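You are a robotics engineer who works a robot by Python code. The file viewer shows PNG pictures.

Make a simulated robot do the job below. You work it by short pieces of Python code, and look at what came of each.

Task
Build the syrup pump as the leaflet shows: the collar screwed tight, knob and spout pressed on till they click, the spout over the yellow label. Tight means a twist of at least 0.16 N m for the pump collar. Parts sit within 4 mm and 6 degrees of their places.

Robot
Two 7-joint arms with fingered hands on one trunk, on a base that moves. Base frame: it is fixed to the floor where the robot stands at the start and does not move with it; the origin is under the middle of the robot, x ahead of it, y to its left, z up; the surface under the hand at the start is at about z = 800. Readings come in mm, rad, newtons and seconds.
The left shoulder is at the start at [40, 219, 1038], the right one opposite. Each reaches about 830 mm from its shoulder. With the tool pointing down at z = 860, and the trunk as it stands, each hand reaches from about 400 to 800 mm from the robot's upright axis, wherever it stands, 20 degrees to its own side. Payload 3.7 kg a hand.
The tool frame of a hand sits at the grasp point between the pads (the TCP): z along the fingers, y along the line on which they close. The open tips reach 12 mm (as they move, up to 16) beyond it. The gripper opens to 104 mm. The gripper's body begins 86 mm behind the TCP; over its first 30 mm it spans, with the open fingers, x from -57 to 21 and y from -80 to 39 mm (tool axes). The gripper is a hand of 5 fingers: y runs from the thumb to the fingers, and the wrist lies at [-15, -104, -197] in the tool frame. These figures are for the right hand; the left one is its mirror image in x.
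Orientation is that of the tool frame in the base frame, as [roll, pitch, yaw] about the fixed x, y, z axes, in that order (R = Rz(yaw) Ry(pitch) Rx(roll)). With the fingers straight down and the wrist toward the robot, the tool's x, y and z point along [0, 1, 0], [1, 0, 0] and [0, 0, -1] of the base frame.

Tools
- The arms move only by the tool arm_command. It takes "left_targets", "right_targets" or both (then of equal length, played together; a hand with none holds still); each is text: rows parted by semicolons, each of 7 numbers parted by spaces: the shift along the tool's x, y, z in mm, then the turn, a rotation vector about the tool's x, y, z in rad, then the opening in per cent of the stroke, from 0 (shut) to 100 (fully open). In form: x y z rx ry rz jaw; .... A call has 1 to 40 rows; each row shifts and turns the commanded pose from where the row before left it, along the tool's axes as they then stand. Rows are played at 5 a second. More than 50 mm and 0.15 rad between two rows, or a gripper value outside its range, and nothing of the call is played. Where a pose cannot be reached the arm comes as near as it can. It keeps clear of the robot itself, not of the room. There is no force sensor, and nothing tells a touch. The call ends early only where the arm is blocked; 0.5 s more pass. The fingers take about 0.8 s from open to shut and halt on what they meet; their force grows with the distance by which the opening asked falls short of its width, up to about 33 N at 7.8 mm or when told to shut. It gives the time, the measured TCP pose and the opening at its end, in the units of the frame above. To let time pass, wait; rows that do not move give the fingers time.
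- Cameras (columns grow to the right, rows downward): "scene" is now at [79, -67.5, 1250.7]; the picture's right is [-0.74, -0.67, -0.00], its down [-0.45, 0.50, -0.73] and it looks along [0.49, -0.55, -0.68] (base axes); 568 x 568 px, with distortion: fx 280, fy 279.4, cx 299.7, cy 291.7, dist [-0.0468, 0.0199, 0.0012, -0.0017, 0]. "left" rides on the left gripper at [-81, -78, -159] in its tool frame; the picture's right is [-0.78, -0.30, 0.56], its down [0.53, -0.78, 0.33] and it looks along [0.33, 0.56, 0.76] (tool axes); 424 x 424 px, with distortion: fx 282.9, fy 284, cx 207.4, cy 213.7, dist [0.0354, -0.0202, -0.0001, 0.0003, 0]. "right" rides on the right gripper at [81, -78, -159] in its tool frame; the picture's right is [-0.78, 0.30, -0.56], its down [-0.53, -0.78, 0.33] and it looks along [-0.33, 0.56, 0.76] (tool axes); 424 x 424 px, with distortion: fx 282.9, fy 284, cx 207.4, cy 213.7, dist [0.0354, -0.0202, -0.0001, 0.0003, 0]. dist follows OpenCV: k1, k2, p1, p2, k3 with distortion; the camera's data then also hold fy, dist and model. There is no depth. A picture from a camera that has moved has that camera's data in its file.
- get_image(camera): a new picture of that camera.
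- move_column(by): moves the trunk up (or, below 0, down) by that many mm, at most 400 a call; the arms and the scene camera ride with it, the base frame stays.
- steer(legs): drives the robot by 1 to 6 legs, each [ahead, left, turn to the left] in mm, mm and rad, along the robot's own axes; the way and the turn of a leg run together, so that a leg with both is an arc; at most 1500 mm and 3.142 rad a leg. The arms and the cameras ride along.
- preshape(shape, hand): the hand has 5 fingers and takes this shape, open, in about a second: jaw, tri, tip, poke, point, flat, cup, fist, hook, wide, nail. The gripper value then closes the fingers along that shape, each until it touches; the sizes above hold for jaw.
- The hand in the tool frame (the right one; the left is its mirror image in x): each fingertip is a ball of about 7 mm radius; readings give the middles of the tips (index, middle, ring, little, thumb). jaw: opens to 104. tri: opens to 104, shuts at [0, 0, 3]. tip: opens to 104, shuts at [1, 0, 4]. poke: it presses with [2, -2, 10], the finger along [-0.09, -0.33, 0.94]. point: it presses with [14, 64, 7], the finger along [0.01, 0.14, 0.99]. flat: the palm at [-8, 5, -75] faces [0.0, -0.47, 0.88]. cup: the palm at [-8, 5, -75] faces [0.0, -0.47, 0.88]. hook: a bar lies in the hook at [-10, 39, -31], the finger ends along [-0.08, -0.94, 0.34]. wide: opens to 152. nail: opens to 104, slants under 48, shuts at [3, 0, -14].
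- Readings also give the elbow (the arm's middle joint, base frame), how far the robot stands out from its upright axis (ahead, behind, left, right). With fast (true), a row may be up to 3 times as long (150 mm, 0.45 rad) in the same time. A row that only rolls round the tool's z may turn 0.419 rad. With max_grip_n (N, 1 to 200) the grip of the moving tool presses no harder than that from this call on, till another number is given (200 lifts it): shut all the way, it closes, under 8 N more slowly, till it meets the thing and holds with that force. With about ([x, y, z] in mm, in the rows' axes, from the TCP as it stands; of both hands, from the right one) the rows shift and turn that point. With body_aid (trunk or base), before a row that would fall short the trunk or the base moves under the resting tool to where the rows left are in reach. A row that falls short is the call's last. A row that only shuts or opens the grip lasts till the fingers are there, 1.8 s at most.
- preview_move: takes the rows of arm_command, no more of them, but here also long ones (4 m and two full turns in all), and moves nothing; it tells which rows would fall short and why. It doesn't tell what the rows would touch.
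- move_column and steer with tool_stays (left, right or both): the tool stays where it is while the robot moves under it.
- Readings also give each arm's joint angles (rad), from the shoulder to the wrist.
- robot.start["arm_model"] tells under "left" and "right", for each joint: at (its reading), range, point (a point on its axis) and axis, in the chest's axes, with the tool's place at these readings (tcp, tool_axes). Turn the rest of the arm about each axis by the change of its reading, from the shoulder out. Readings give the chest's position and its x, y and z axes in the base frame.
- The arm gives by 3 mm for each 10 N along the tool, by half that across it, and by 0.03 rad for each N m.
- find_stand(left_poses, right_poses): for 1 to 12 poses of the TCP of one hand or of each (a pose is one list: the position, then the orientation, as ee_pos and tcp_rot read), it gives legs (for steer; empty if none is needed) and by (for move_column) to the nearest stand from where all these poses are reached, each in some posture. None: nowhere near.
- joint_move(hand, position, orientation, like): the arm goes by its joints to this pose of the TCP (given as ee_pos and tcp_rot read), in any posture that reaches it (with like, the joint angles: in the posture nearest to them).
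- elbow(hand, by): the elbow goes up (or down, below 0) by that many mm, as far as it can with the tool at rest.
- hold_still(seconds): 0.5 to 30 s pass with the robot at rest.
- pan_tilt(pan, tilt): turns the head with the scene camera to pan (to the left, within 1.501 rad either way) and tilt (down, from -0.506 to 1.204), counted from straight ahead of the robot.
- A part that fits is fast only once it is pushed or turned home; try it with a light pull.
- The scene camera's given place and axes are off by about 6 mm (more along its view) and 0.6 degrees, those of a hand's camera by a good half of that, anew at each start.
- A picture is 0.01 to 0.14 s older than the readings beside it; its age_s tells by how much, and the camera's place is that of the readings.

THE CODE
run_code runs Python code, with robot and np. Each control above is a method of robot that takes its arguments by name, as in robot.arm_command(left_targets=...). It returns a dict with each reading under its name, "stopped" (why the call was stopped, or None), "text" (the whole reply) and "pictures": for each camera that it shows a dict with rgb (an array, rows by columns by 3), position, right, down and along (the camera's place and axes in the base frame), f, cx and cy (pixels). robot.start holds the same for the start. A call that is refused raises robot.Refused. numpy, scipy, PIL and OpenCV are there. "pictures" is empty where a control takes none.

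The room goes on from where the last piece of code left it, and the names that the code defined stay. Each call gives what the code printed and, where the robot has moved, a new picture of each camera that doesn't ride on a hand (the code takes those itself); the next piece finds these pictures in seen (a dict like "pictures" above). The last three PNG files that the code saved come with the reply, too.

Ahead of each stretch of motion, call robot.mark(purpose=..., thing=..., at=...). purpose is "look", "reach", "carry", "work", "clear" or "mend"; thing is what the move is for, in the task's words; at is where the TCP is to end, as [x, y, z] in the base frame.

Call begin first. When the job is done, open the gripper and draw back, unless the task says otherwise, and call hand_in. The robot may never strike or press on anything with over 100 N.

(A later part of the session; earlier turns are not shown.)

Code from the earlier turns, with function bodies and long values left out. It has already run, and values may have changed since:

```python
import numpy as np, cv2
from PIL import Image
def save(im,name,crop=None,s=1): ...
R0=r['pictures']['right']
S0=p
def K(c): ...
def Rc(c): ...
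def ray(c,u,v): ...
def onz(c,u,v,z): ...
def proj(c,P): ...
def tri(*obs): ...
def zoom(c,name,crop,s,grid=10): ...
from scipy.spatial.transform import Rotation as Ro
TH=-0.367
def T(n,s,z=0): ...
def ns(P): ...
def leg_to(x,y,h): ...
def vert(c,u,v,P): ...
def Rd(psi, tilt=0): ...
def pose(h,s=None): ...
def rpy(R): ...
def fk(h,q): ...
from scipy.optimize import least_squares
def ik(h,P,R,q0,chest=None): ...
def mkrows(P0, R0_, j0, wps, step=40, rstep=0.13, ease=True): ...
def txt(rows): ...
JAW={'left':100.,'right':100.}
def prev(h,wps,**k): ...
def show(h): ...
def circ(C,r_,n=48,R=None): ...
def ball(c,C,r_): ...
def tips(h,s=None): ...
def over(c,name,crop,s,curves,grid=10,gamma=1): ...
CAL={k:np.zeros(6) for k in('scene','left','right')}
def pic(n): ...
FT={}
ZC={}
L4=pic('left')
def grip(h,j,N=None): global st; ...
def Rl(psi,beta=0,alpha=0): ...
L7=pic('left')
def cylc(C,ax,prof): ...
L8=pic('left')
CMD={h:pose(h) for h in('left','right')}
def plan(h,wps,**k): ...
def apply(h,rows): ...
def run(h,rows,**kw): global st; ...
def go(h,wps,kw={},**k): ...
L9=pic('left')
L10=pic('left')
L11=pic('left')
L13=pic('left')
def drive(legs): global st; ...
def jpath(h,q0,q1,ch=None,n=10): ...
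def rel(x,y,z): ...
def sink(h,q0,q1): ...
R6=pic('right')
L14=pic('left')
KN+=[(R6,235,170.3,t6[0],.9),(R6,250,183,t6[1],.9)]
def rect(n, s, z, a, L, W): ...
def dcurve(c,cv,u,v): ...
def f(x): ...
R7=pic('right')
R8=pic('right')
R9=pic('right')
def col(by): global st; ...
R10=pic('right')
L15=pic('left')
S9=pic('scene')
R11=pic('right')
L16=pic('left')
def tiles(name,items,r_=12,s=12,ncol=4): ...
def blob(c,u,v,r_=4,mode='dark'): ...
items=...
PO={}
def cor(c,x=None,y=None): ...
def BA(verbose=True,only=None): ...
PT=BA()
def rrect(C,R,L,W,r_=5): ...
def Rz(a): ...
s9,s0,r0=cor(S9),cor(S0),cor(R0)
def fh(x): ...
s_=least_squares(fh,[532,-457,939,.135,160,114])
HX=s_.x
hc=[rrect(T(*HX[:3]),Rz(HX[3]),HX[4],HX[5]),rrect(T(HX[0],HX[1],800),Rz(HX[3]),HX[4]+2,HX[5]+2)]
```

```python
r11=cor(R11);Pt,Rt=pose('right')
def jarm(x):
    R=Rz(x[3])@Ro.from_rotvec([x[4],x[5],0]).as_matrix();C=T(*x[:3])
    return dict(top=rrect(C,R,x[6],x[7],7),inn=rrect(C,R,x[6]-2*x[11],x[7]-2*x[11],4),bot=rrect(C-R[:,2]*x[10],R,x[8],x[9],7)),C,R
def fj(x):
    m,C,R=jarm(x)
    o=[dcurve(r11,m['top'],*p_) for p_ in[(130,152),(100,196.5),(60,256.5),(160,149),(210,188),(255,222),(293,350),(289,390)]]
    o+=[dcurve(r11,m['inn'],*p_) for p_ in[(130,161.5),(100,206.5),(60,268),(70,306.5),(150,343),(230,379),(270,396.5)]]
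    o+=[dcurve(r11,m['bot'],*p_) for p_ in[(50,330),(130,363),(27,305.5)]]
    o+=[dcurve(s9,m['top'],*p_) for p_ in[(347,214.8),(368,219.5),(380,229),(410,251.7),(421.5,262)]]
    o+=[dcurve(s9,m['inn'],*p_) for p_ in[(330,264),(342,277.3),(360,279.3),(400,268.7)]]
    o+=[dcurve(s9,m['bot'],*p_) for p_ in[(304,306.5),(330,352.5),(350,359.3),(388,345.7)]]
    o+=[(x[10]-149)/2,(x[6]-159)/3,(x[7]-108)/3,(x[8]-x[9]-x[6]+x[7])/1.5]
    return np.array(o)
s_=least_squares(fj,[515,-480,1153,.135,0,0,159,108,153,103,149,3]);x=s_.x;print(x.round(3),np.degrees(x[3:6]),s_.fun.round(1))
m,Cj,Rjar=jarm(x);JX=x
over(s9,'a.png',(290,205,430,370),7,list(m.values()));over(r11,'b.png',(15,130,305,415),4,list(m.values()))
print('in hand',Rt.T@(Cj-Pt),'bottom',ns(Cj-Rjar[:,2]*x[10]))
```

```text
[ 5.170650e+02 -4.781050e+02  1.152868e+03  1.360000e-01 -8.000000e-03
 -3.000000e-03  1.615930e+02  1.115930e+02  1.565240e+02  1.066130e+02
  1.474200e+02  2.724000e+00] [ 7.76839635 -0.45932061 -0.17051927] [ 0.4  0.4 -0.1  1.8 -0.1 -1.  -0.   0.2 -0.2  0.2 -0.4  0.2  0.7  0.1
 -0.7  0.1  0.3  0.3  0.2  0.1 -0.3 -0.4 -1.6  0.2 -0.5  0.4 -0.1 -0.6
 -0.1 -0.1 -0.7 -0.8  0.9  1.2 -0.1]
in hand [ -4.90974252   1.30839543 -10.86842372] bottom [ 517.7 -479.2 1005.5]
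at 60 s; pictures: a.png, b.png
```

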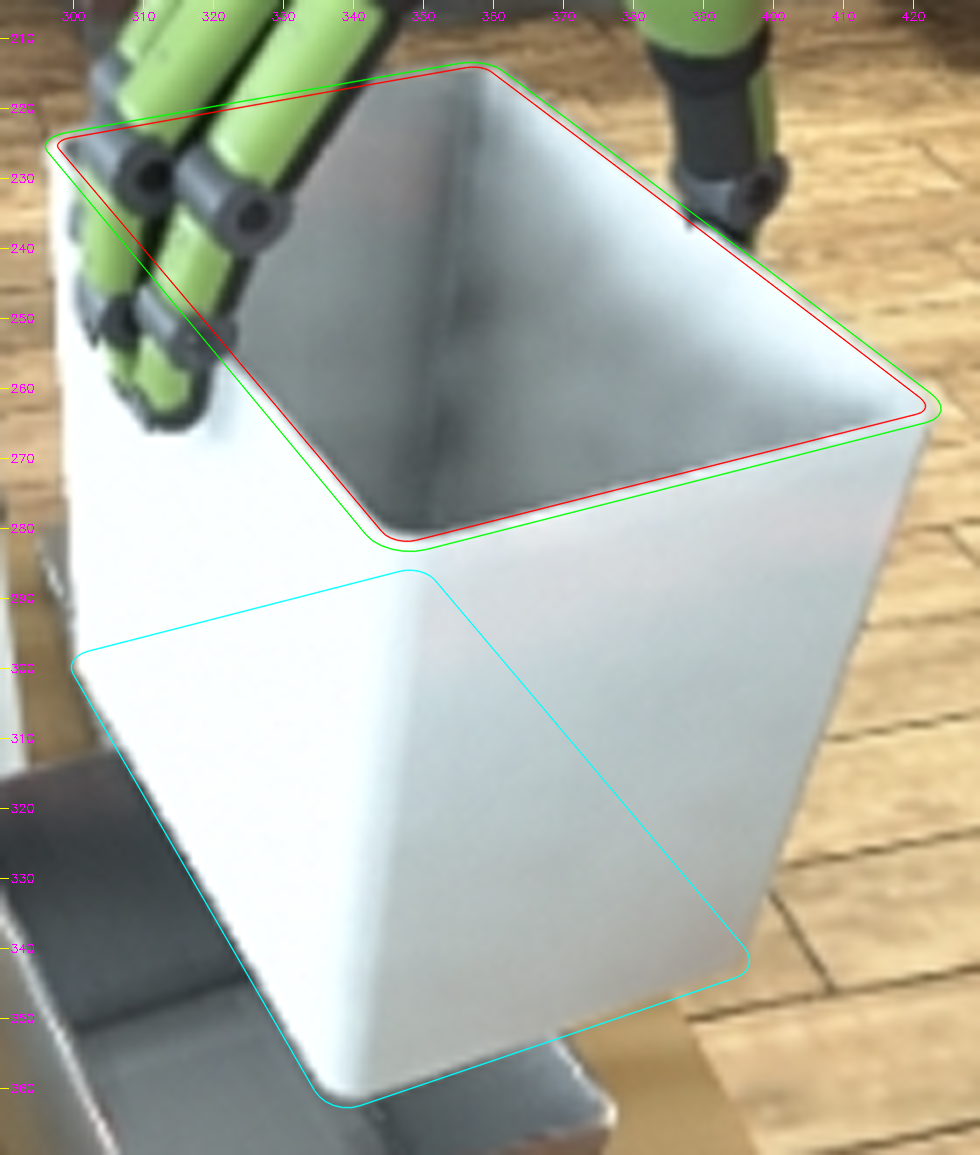

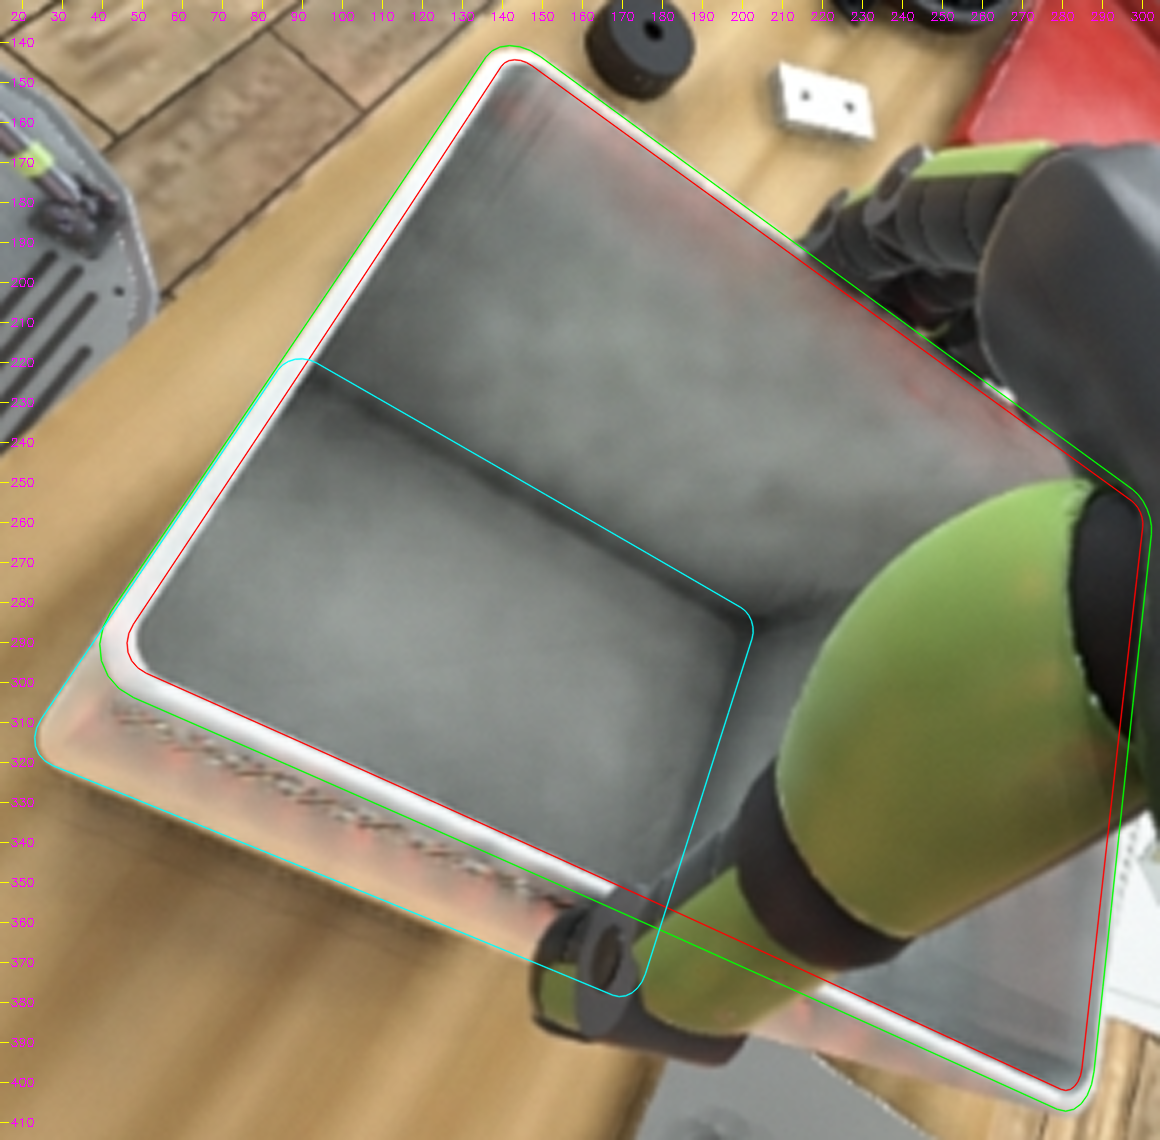

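```python
JH=(Rt.T@(Cj-Pt),Rt.T@Rjar)
def jar_now():
    P,R=pose('right');C=P+R@JH[0];Rr=R@JH[1];x=JX
    return [rrect(C,Rr,x[6],x[7],7),rrect(C-Rr[:,2]*x[10],Rr,x[8],x[9],7)],C,Rr
Pg=Pt+T(535.7-517.5,-456+478.9,948-1005.5)
go('right',[(Pg+[0,0,20],None,0,22),(Pg,None,0,12)])
S10=pic('scene');R12=pic('right');cvs,C,Rr=jar_now();print(ns(C),ns(C-Rr[:,2]*JX[10]))
over(cor(S10),'a.png',(275,280,395,410),9,[cvs[1],hc[0]]);zoom(S10,'b.png',(275,280,395,410),9)
over(cor(R12),'c.png',(0,200,200,424),5,[cvs[1],hc[0]])
```

```text
right ns [ 530.5 -457.4 1085.6] psi 97.7 z [-0.002  0.004] w 113.8 q [1.504, 0.927, -0.923, 1.731, 2.063, -1.651, -0.611] elb [ 400.7 -741.4 1118.4] chest 1119.0 stop None
  err [-0.1 -0.3  1.1] rot [-0.001 -0.     0.   ] t 61.3
[ 535.3 -455.5 1096.5] [ 535.8 -456.4  949.1]
at 61 s; pictures: scene, a.png, b.png, c.png
```

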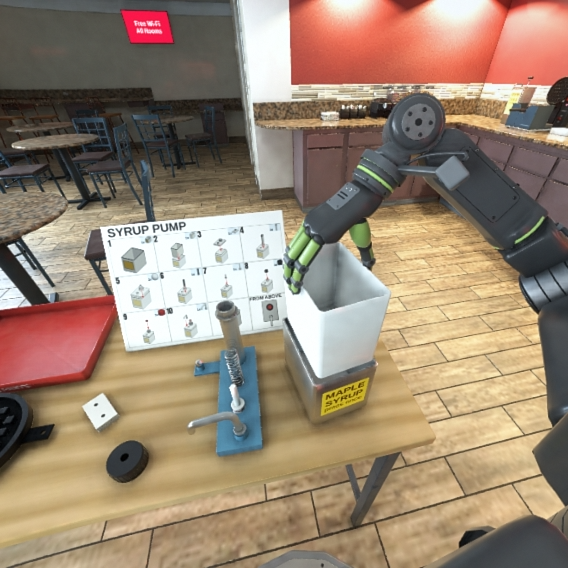

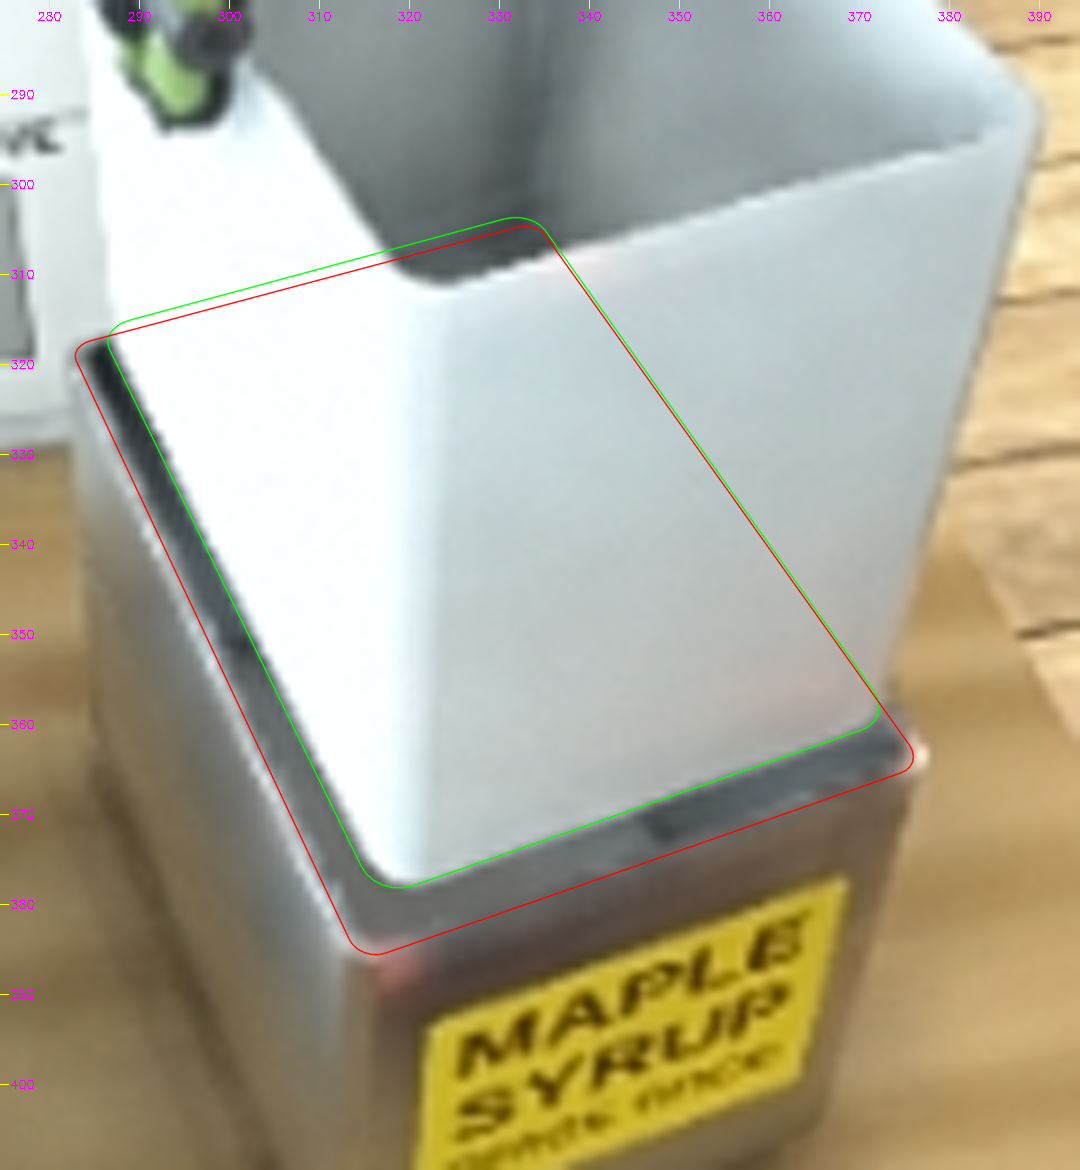

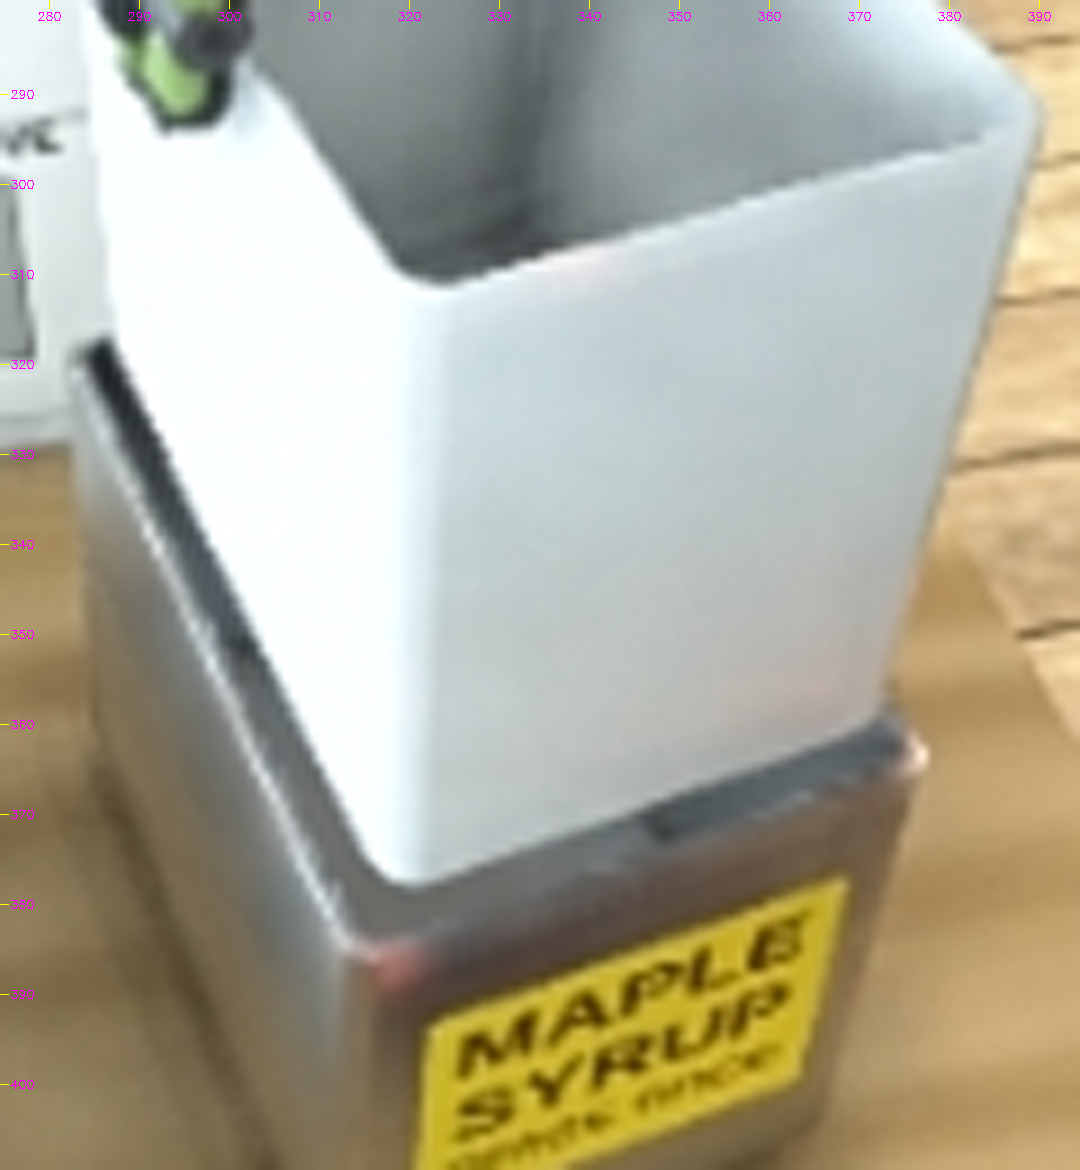

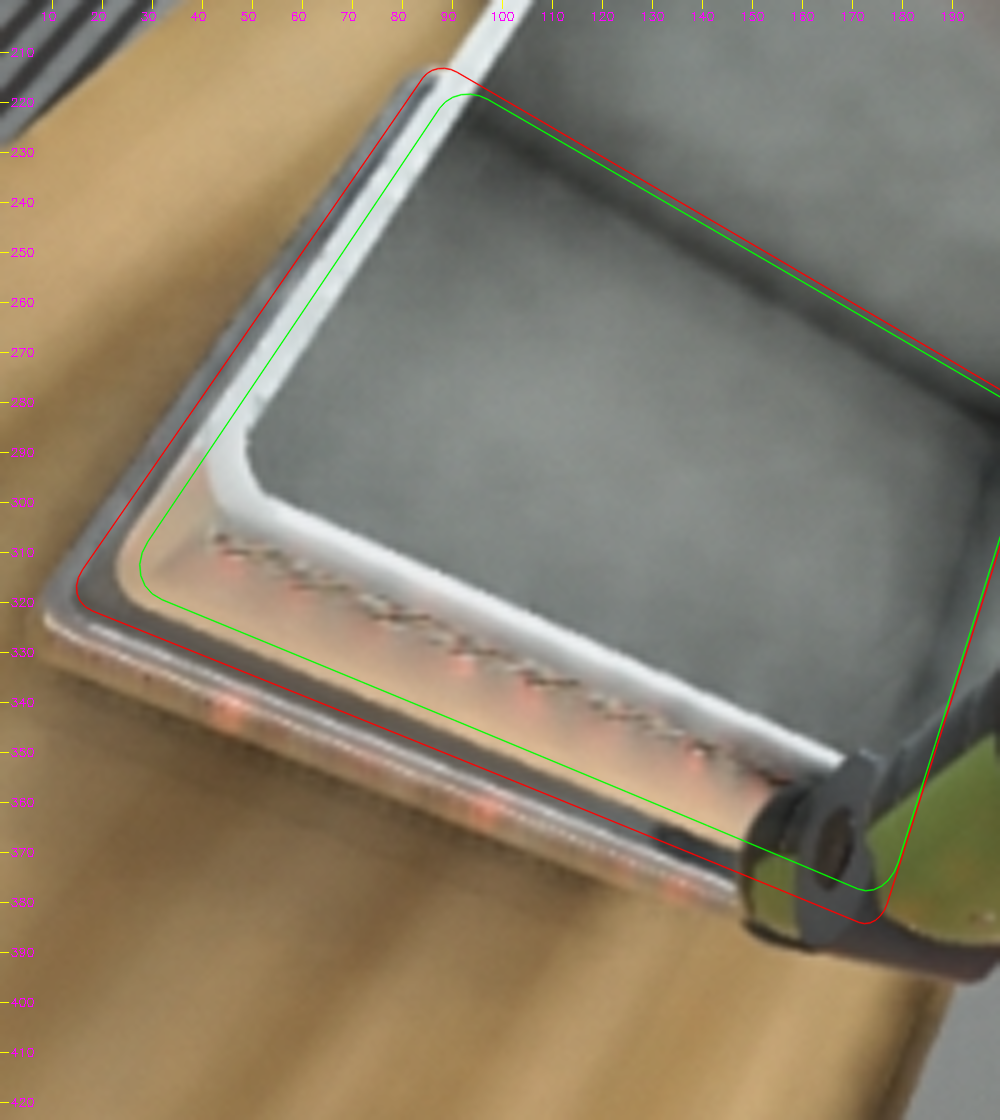

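```python
def camtool(c,h,s):
    P,R=pose(h,s);M=R.T@Rc(c).T;return (R.T@(c['position']-P)).round(1),(Ro.from_matrix(M).as_rotvec()*1000).round(1)
for c in (R6,R7,R8,R9,R10,R11,R12): print(camtool(c,'right',c['st']))
for c in (L4,L7,L8,L13,L16): print(camtool(c,'left',c['st']))
Pg=CMD['right'][0]
go('right',[(Pg-[0,0,20],None,0,7),(np.r_[Pg[:2],975],None,0,20),(np.r_[Pg[:2],950.5],None,0,10)])
S11=pic('scene');R13=pic('right')
zoom(S11,'a.png',(270,280,400,430),7);zoom(R13,'b.png',(0,120,320,424),3,20)
```

```text
(array([  80.5,  -78.2, -159.1]), array([-671. ,  671.1, 2508.5]))
(array([  80.6,  -77.8, -159.2]), array([-681.8,  672.4, 2507.9]))
(array([  80.4,  -78. , -158.5]), array([-676.2,  673.1, 2507.8]))
(array([  79.8,  -78.3, -159.2]), array([-675.1,  669.1, 2508.2]))
(array([  81.3,  -78.3, -160.2]), array([-672.1,  673.4, 2508.3]))
(array([  80. ,  -77.9, -159.4]), array([-674.2,  670.6, 2508.6]))
(array([  81. ,  -80.2, -157.7]), array([-672.1,  672.1, 2508.2]))
(array([ -83.2,  -78.2, -158.7]), array([ -674.3,  -670. , -2506. ]))
(array([ -82.3,  -77.8, -159.2]), array([ -673.2,  -672.6, -2506.9]))
(array([ -80.9,  -78.5, -158. ]), array([ -672.4,  -670.7, -2506.6]))
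(array([ -83.5,  -76.9, -159. ]), array([ -677.4,  -673. , -2504.3]))
(array([ -81.9,  -77.4, -158.1]), array([ -674.2,  -670.5, -2509.3]))
right ns [ 531.4 -458.1  955.6] psi 97.6 z [0.003 0.011] w 113.0 q [1.201, 1.028, -0.988, 1.866, 1.92, -1.398, -0.773] elb [ 369.4 -767.6 1065.1] chest 1120.3 stop None
  err [ 0.8 -1.   5.1] rot [-0.007 -0.005  0.002] t 64.3
at 64 s; pictures: scene, a.png, b.png
```

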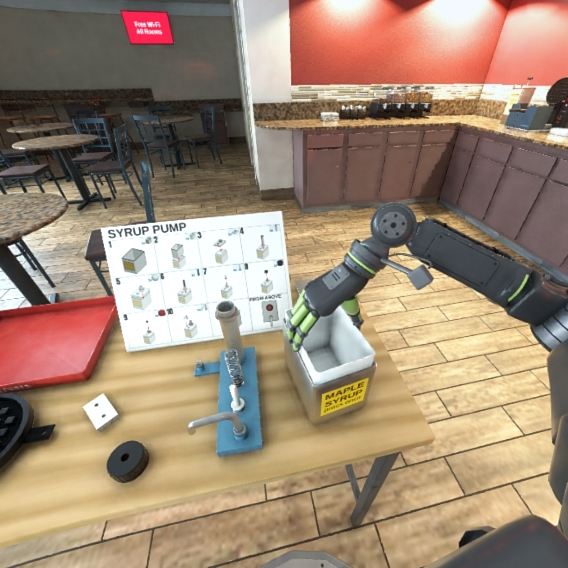

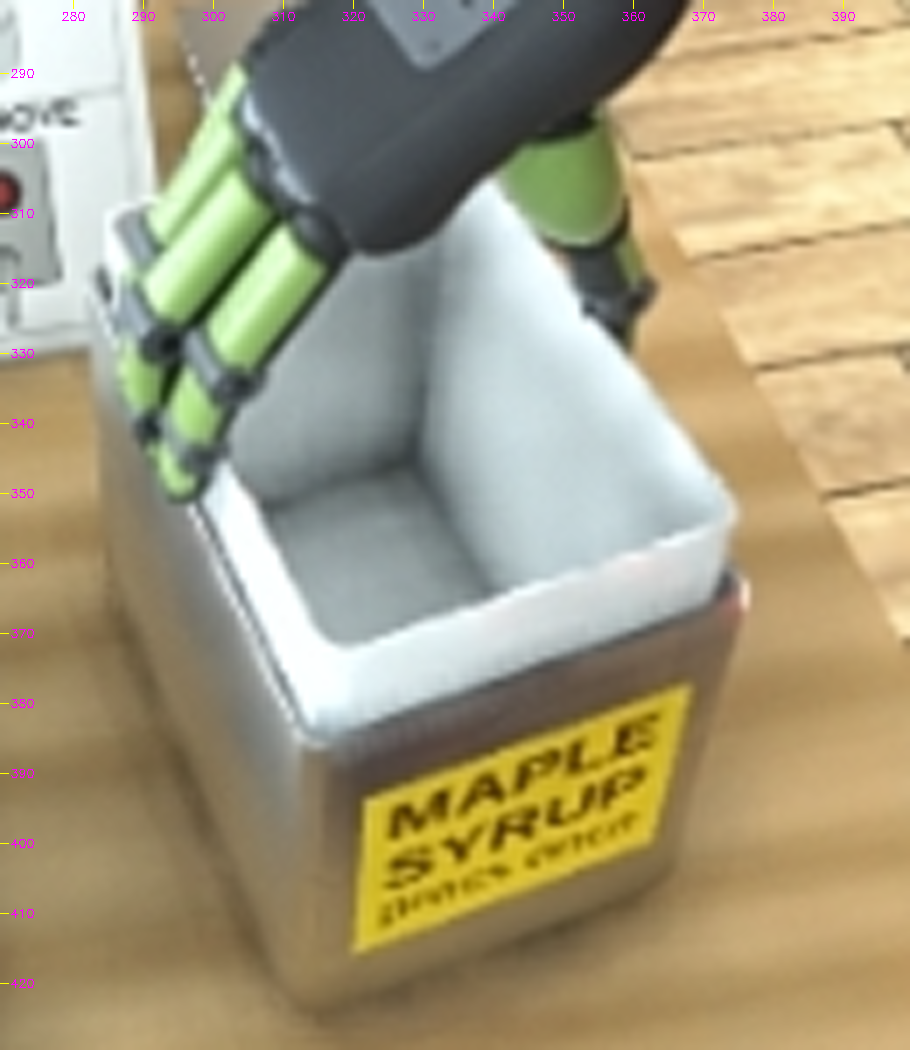

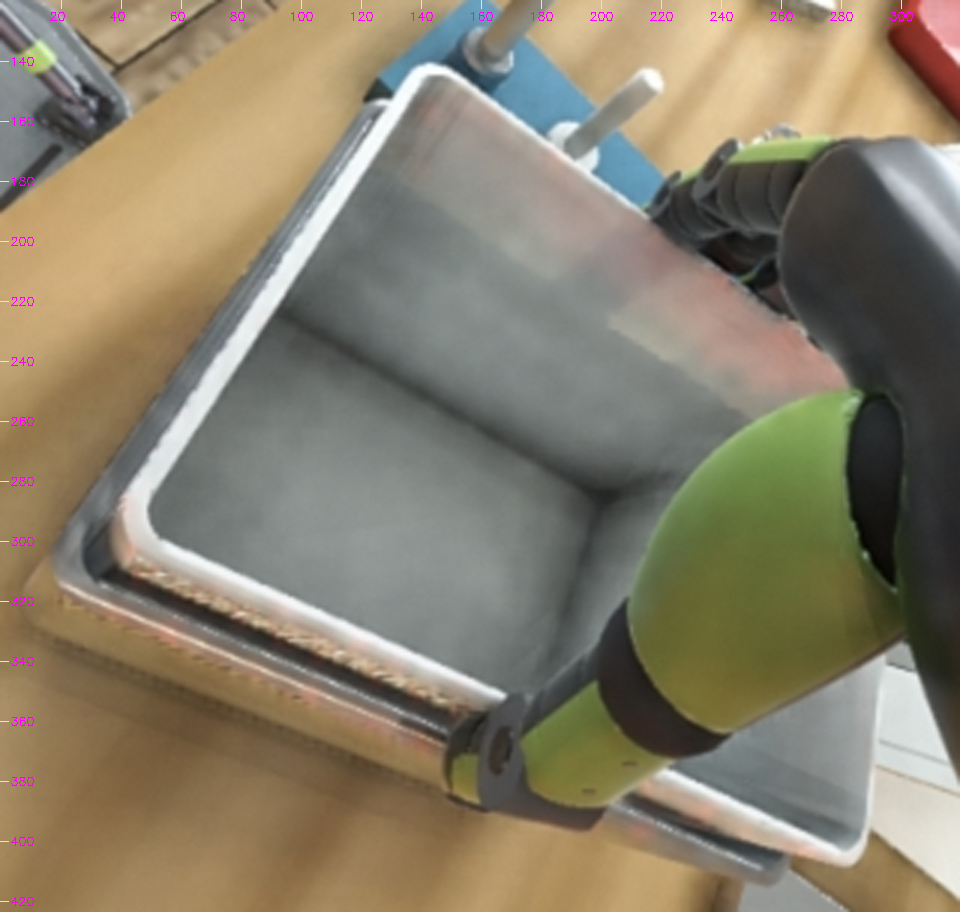

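```python
robot.mark(purpose="clear",thing="jar",at=list(map(float,T(531,-458,1010))))
run('right',[[0,0,-3,0,0,0,0],[0,0,0,0,0,0,88]])
Pg=CMD['right'][0]
go('right',[(Pg+[0,0,55],None,88,25)])
S12=pic('scene');R14=pic('right')
robot.mark(purpose="reach",thing="lid",at=list(map(float,T(835,-526,835))))
w=[(T(620,-500,1030),Rd(np.radians(65)),80,35),(T(770,-535,985),Rd(np.radians(25)),70,35)]
go('right',w)
st=robot.preshape(shape='tri',hand='right');JAW['right']=100.;print(st['right_fingertips'])
S13=pic('scene');R15=pic('right')
zoom(S12,'a.png',(270,260,400,430),6);zoom(R15,'b.png',(0,0,424,424),2.5,20);zoom(S13,'c.png',(250,180,400,400),5)
```

```text
right ns [ 533.2 -455.5  952.4] psi 97.7 z [-0.004  0.004] w 133.2 q [1.201, 1.025, -0.991, 1.866, 1.916, -1.401, -0.77] elb [ 370.9 -769.2 1062.8] chest 1119.4 stop None
  err [ 2.6  1.6 -1.1] rot [-0.001  0.002  0.   ] t 65.7
right ns [ 531.3 -456.9 1008.2] psi 97.6 z [0.001 0.005] w 133.2 q [1.333, 1.002, -0.97, 1.834, 1.988, -1.499, -0.702] elb [ 379.7 -760.6 1089.6] chest 1117.4 stop None
  err [ 0.7  0.2 -0.3] rot [-0.001 -0.003  0.002] t 67.0
right ns [ 770.2 -533.1  985. ] psi 25.0 z [0.002 0.005] w 109.1 q [1.428, 0.801, -1.1, 1.232, 1.302, -1.23, 0.073] elb [ 424.2 -715.4 1097.9] chest 1122.1 stop None
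  err [0.2 1.9 0. ] rot [-0.004  0.004  0.   ] t 70.1
[[7.5, 56.4, 3.9], [-9.0, 59.7, 3.7], [-25.2, -6.2, -51.8], [-36.9, -8.8, -56.8], [-0.2, -59.8, 0.6]]
at 71 s; pictures: scene, a.png, b.png, c.png
```

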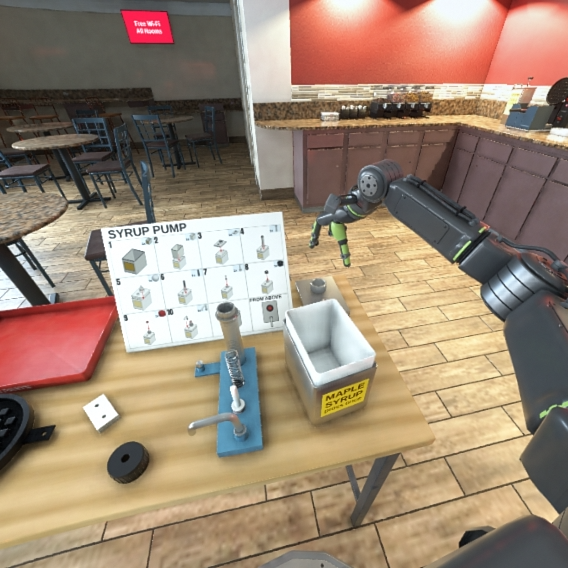

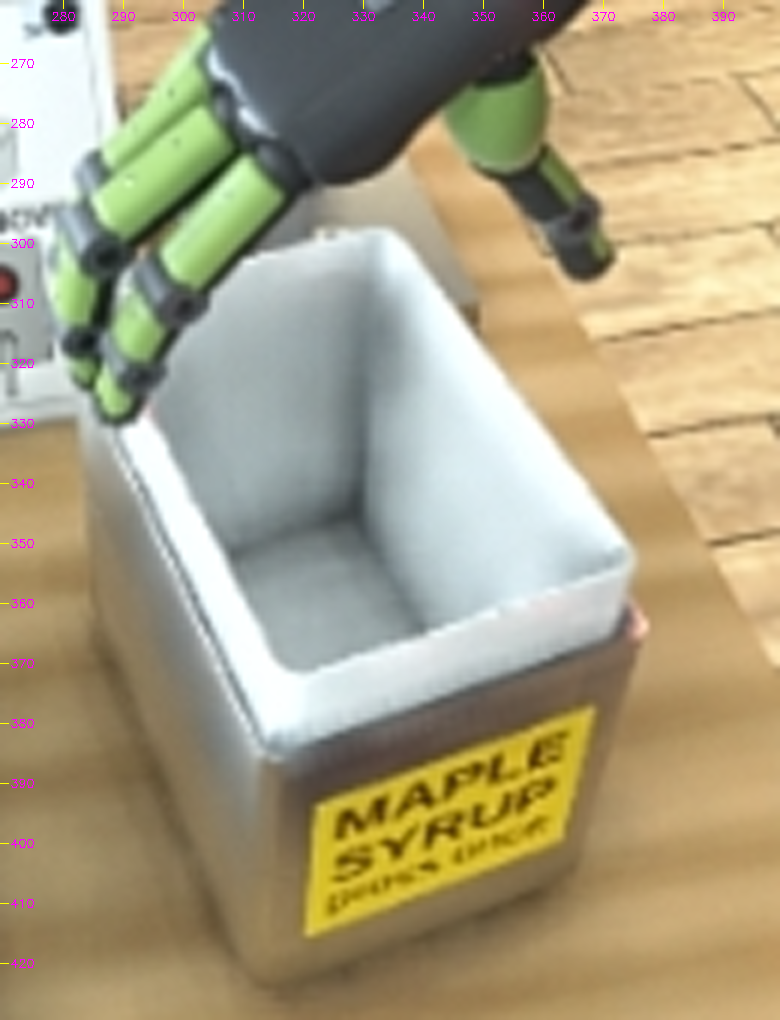

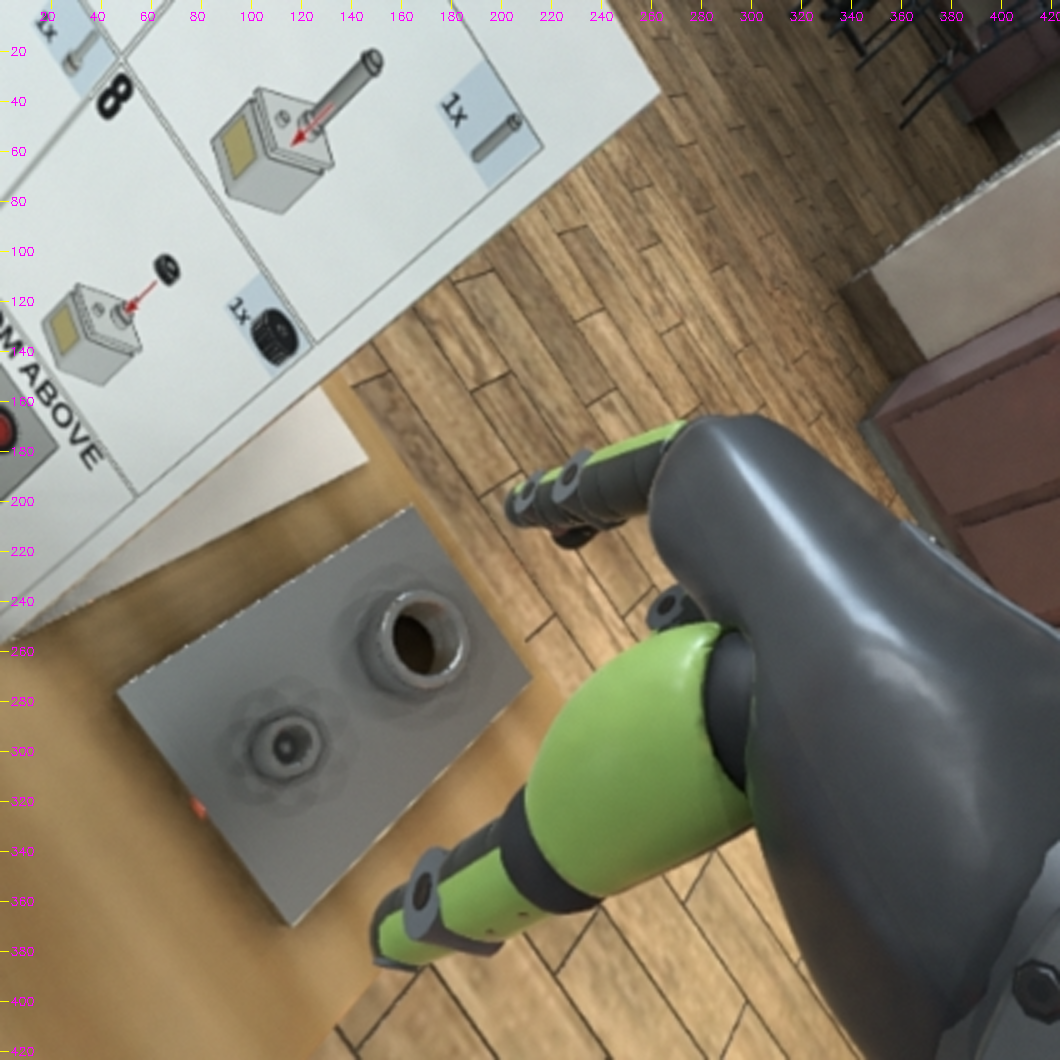

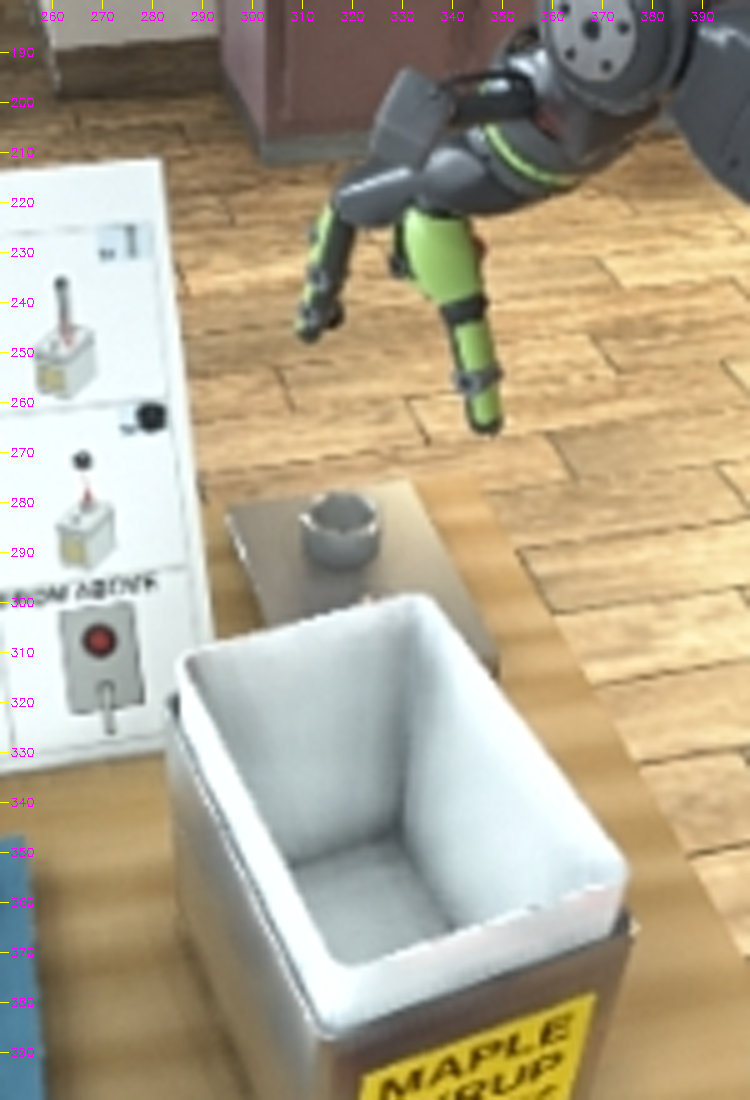

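```python
MT={}
for h,cs in(('right',(R6,R7,R8,R9,R10,R11,R12,R13,R14,R15)),('left',(L4,L7,L8,L9,L10,L11,L13,L14,L15,L16))):
    v=[camtool(c,h,c['st']) for c in cs];MT[h]=(np.mean([a for a,b in v],0),Ro.from_rotvec(np.mean([b for a,b in v],0)/1000).as_matrix());print(MT[h][0],np.std([a for a,b in v],0))
def hcam(c,PR=None):
    # hand camera from the tool pose and the fixed mount
    h=c['cam'];P,R=PR if PR is not None else pose(h,c['st']);d=dict(c);M=R@MT[h][1]
    d.update(position=P+R@MT[h][0],right=M[:,0],down=M[:,1],along=M[:,2]);return cor(d,None,np.zeros(6))
s9=cor(S9)
REFP=[(PT[n],FT[n][[id(o_[0]) for o_ in FT[n]].index(id(S9))][1:3]) for n in('wh1','wh2','ic9','fa','lab1','lab2','lab3','lab4')][:4]
REFP+=[(onz(s9,u,v,z),(u,v)) for u,v,z in[(262,445,822),(217,452,822),(194,375,805),(126,351,802),(85,378,815),(52,425,812),(434,441,800)]]
REFP+=[(s9['position']+ray(s9,u,v)[1]*d,(u,v)) for u,v,d in[(102,228,950),(135,258,900),(150,28,5000),(210,120,5000),(30,120,4000),(262,195,3000)]]
G9=cv2.cvtColor(S9['rgb'],cv2.COLOR_RGB2GRAY).astype(np.float32)
def scam(c,verbose=False):
    g_=cv2.cvtColor(c['rgb'],cv2.COLOR_RGB2GRAY).astype(np.float32);ob=[]
    for P,(u,v) in REFP:
        ui,vi=int(round(u)),int(round(v));t=G9[vi-7:vi+8,ui-7:ui+8];w=g_[vi-11:vi+12,ui-11:ui+12]
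        m=cv2.matchTemplate(w,t,cv2.TM_CCOEFF_NORMED);_,mx,_,(a,b)=cv2.minMaxLoc(m)
        if mx<.9 or not(0<a<8 and 0<b<8): continue
        da=(m[b,a-1]-m[b,a+1])/(2*(m[b,a-1]-2*mx+m[b,a+1]));db=(m[b-1,a]-m[b+1,a])/(2*(m[b-1,a]-2*mx+m[b+1,a]))
        ob.append((P,proj(s9,P)[0]+[a-4+da,b-4+db]))
    Ps=np.array([a for a,b in ob]);uv=np.array([b for a,b in ob]);base=dict(s9);base['rgb']=c['rgb']
    def mk(x):
        d=dict(base);M=Rc(s9).T@Ro.from_rotvec(x[3:]/1000).as_matrix();d.update(position=s9['position']+x[:3],right=M[:,0],down=M[:,1],along=M[:,2]);return d
    s=least_squares(lambda x:np.r_[((proj(mk(x),Ps)-uv)/.12).ravel(),x/[1,1,3,2,2,2]],np.zeros(6),loss='soft_l1')
    if verbose: print(len(ob),s.x.round(2),'reading',(c['position']-S9['position']).round(1))
    return mk(s.x)
for c in(S10,S11,S12,S13): scam(c,True)
s13=scam(S13);r15=hcam(R15)
zoom(R15,'a.png',(35,190,225,380),6,10);zoom(S13,'b.png',(280,265,385,390),9,10)
```

```text
[  80.52  -78.73 -158.77] [0.90862534 0.9613012  0.8579627 ]
[ -82.36  -77.7  -158.59] [0.89799777 0.85440037 0.46141088]
16 [ 0.17 -0.38 -0.12 -0.18 -0.12  0.21] reading [ 0.1 -1.  -0.1]
14 [-0.85 -0.01  1.22  1.05  0.15  0.85] reading [-1.2 -0.9  1.9]
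16 [ 0.04 -0.65  0.93 -0.39 -0.73  0.73] reading [-0.2 -0.7  0.9]
16 [ 0.81 -0.72  2.78 -0.64 -0.49  0.55] reading [ 0.5 -1.   3.5]
at 71 s; pictures: a.png, b.png
```

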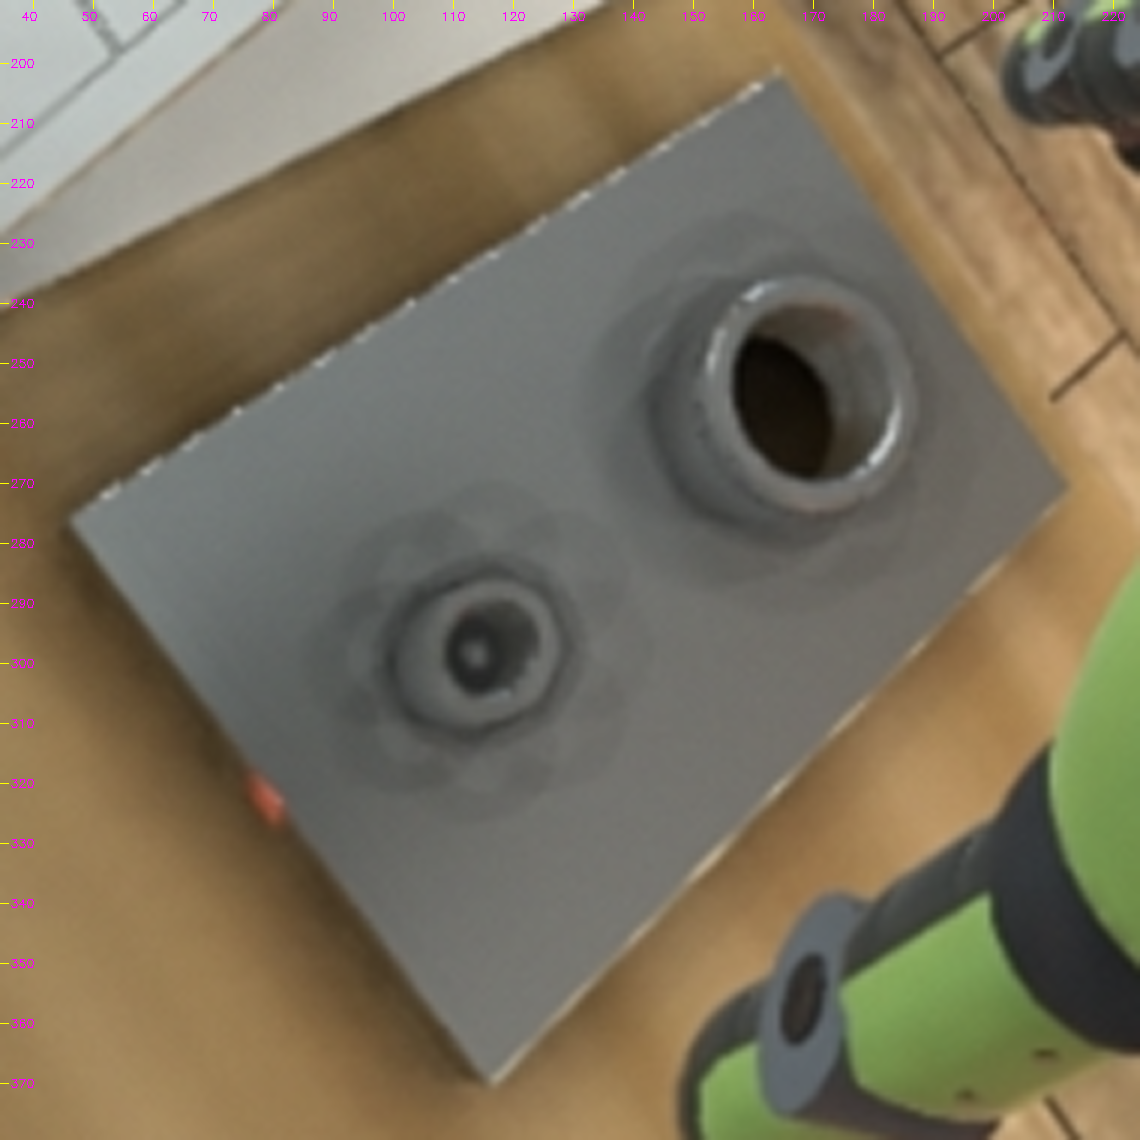

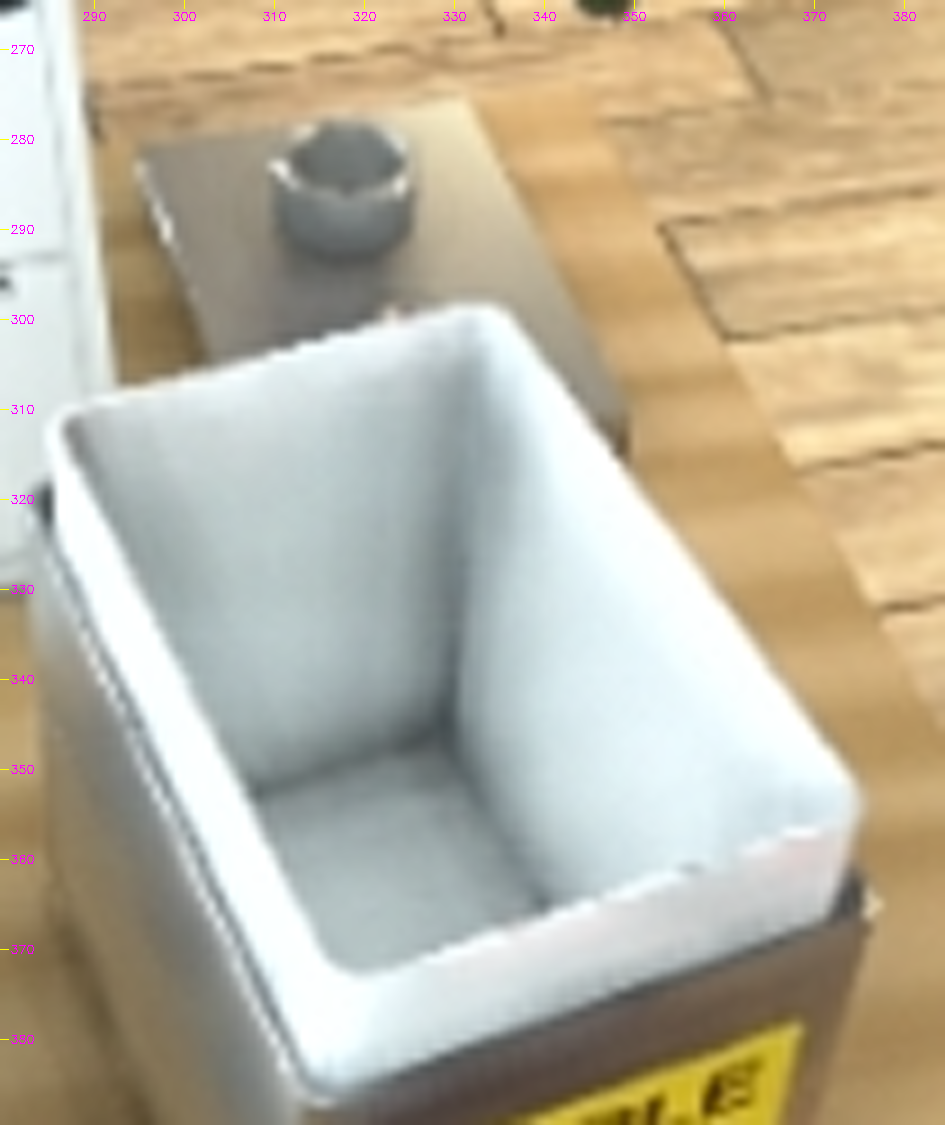

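```python
def tn(*o): P,e=tri(*o);return ns(P),e
print('BL',tn((r15,164.2,200.5),(s13,294.5,281)),'BR',tn((r15,212.7,270.8),(s13,331.3,275.5)),'FR',tn((r15,116.3,370.5),(s13,349.3,310.5)))
print('boss',tn((r15,170,255),(s13,317.8,282.2)),tn((r15,170,255),(s13,317.8,282.2),(s0,329.3,202)))
print('A',tn((r15,46,276),(r0,215.5,263.5)))
def lidm(x,z=None):
    R=Rz(x[3]);C=T(*x[:3]);b=C+R[:,0]*x[6];k_=C+R[:,0]*x[10]
    return dict(pl=rrect(C,R,x[4],x[5],.5),bo=circ(b+[0,0,x[7]],x[8]),bi=circ(b+[0,0,x[7]],x[9]),bb=circ(b,x[8]),so=circ(k_+[0,0,x[11]],x[12]),si=circ(k_+[0,0,x[11]],x[13]),sb=circ(k_,x[12]))
def fl(x):
    m=lidm(x);R=Rz(x[3]);C=T(*x[:3]);o=[]
    for (i,j),obs in {(-1,1):[(r15,46,276)],(1,1):[(r15,164.2,200.5),(s13,294.5,281)],(1,-1):[(r15,212.7,270.8),(s13,331.3,275.5)],(-1,-1):[(r15,116.3,370.5),(s13,349.3,310.5)]}.items():
        for c,u,v in obs: o+=list(proj(c,C+R[:,0]*i*x[4]/2+R[:,1]*j*x[5]/2)[0]-[u,v])
    o+=[dcurve(r15,m['bo'],*p_) for p_ in[(168,235.2),(187.2,256),(170,275),(151.5,254),(182,242)]]
    o+=[dcurve(r15,m['bi'],*p_) for p_ in[(156.5,254),(169,239.8),(171,269.6),(183.3,255)]]
    o+=[dcurve(r15,m['bb'],*p_) for p_ in[(143,258),(155,276)]]
    o+=[dcurve(s13,m['bo'],*p_) for p_ in[(310,283),(325.6,283),(318,277.8)]]+[dcurve(s13,m['bb'],*p_) for p_ in[(318,293.5)]]
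    o+=[dcurve(r15,m['si'],*p_) for p_ in[(108.5,298),(124.5,297),(117,289.3),(115,305.3)]]
    o+=[dcurve(r15,m['so'],*p_) for p_ in[(128,296),(117,285.7)]]+[dcurve(r15,m['sb'],*p_) for p_ in[(100.5,300),(111,311.3)]]
    return np.array(o)
s_=least_squares(fl,[805,-525,815,0,166,116,40,22,22,17,-30,12,12,8]);LX=s_.x;print(LX.round(1),np.degrees(LX[3]),s_.fun.round(1))
over(r15,'a.png',(35,190,225,380),6,list(lidm(LX).values()))
def fj2(x):
    top=rrect(T(*x[:3]),Rz(x[3]),JX[6],JX[7],7);inn=rrect(T(*x[:3]),Rz(x[3]),JX[6]-5.5,JX[7]-5.5,4)
    o=[dcurve(s13,top,*p_) for p_ in[(292,308),(325,299.8),(342,306),(370,346)]]+[dcurve(s13,inn,*p_) for p_ in[(291.5,321),(311,364),(328,371),(365,357.8)]]
    return np.r_[o,(x[2]-966.5)/1.5,(x[0]-536)/3,(x[1]+456)/3]
s_=least_squares(fj2,[536,-456,966,.135]);J2=s_.x;print(J2.round(1),np.degrees(J2[3]),s_.fun.round(1))
over(s13,'b.png',(280,265,385,390),9,list(lidm(LX).values())[:4]+[rrect(T(*J2[:3]),Rz(J2[3]),JX[6],JX[7],7),hc[0]])
```

```text
BL (array([ 902.4, -470.5,  811.4]), [0.2, 0.2]) BR (array([ 895.7, -590.5,  817.2]), [0.3, 0.3]) FR (array([ 727.9, -588.9,  815.4]), [0.7, 0.7])
boss (array([ 843.4, -530.7,  838.8]), [0.9, 0.9]) (array([ 843.1, -530.6,  839.3]), [0.9, 0.9, 0.1])
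A (array([ 730.3, -469.1,  814. ]), [0.8, 0.8])
[ 814.1 -530.7  814.2   -0.   170.3  120.6   29.8   24.2   24.5   18.4
  -48.1   17.2   12.2    8.3] -0.5769059464222885 [-0.3 -0.  -0.1  0.7  0.3 -0.3  0.4 -0.2  0.1  0.2  0.3 -0.2  0.6  0.1
 -0.1 -0.1  0.5 -0.1  0.1 -0.3 -0.   0.2  0.2  0.4 -0.3  0.1 -0.7 -0.3
 -0.2  0.2  0.1 -0.  -0.3  0.  -0.2 -0.3  0.4]
[ 5.352e+02 -4.560e+02  9.664e+02  1.000e-01] 6.683839861626732 [ 0.1  0.2  0.1 -0.2 -0.4  0.3  0.8 -0.5 -0.1 -0.3  0. ]
at 71 s; pictures: a.png, b.png
```

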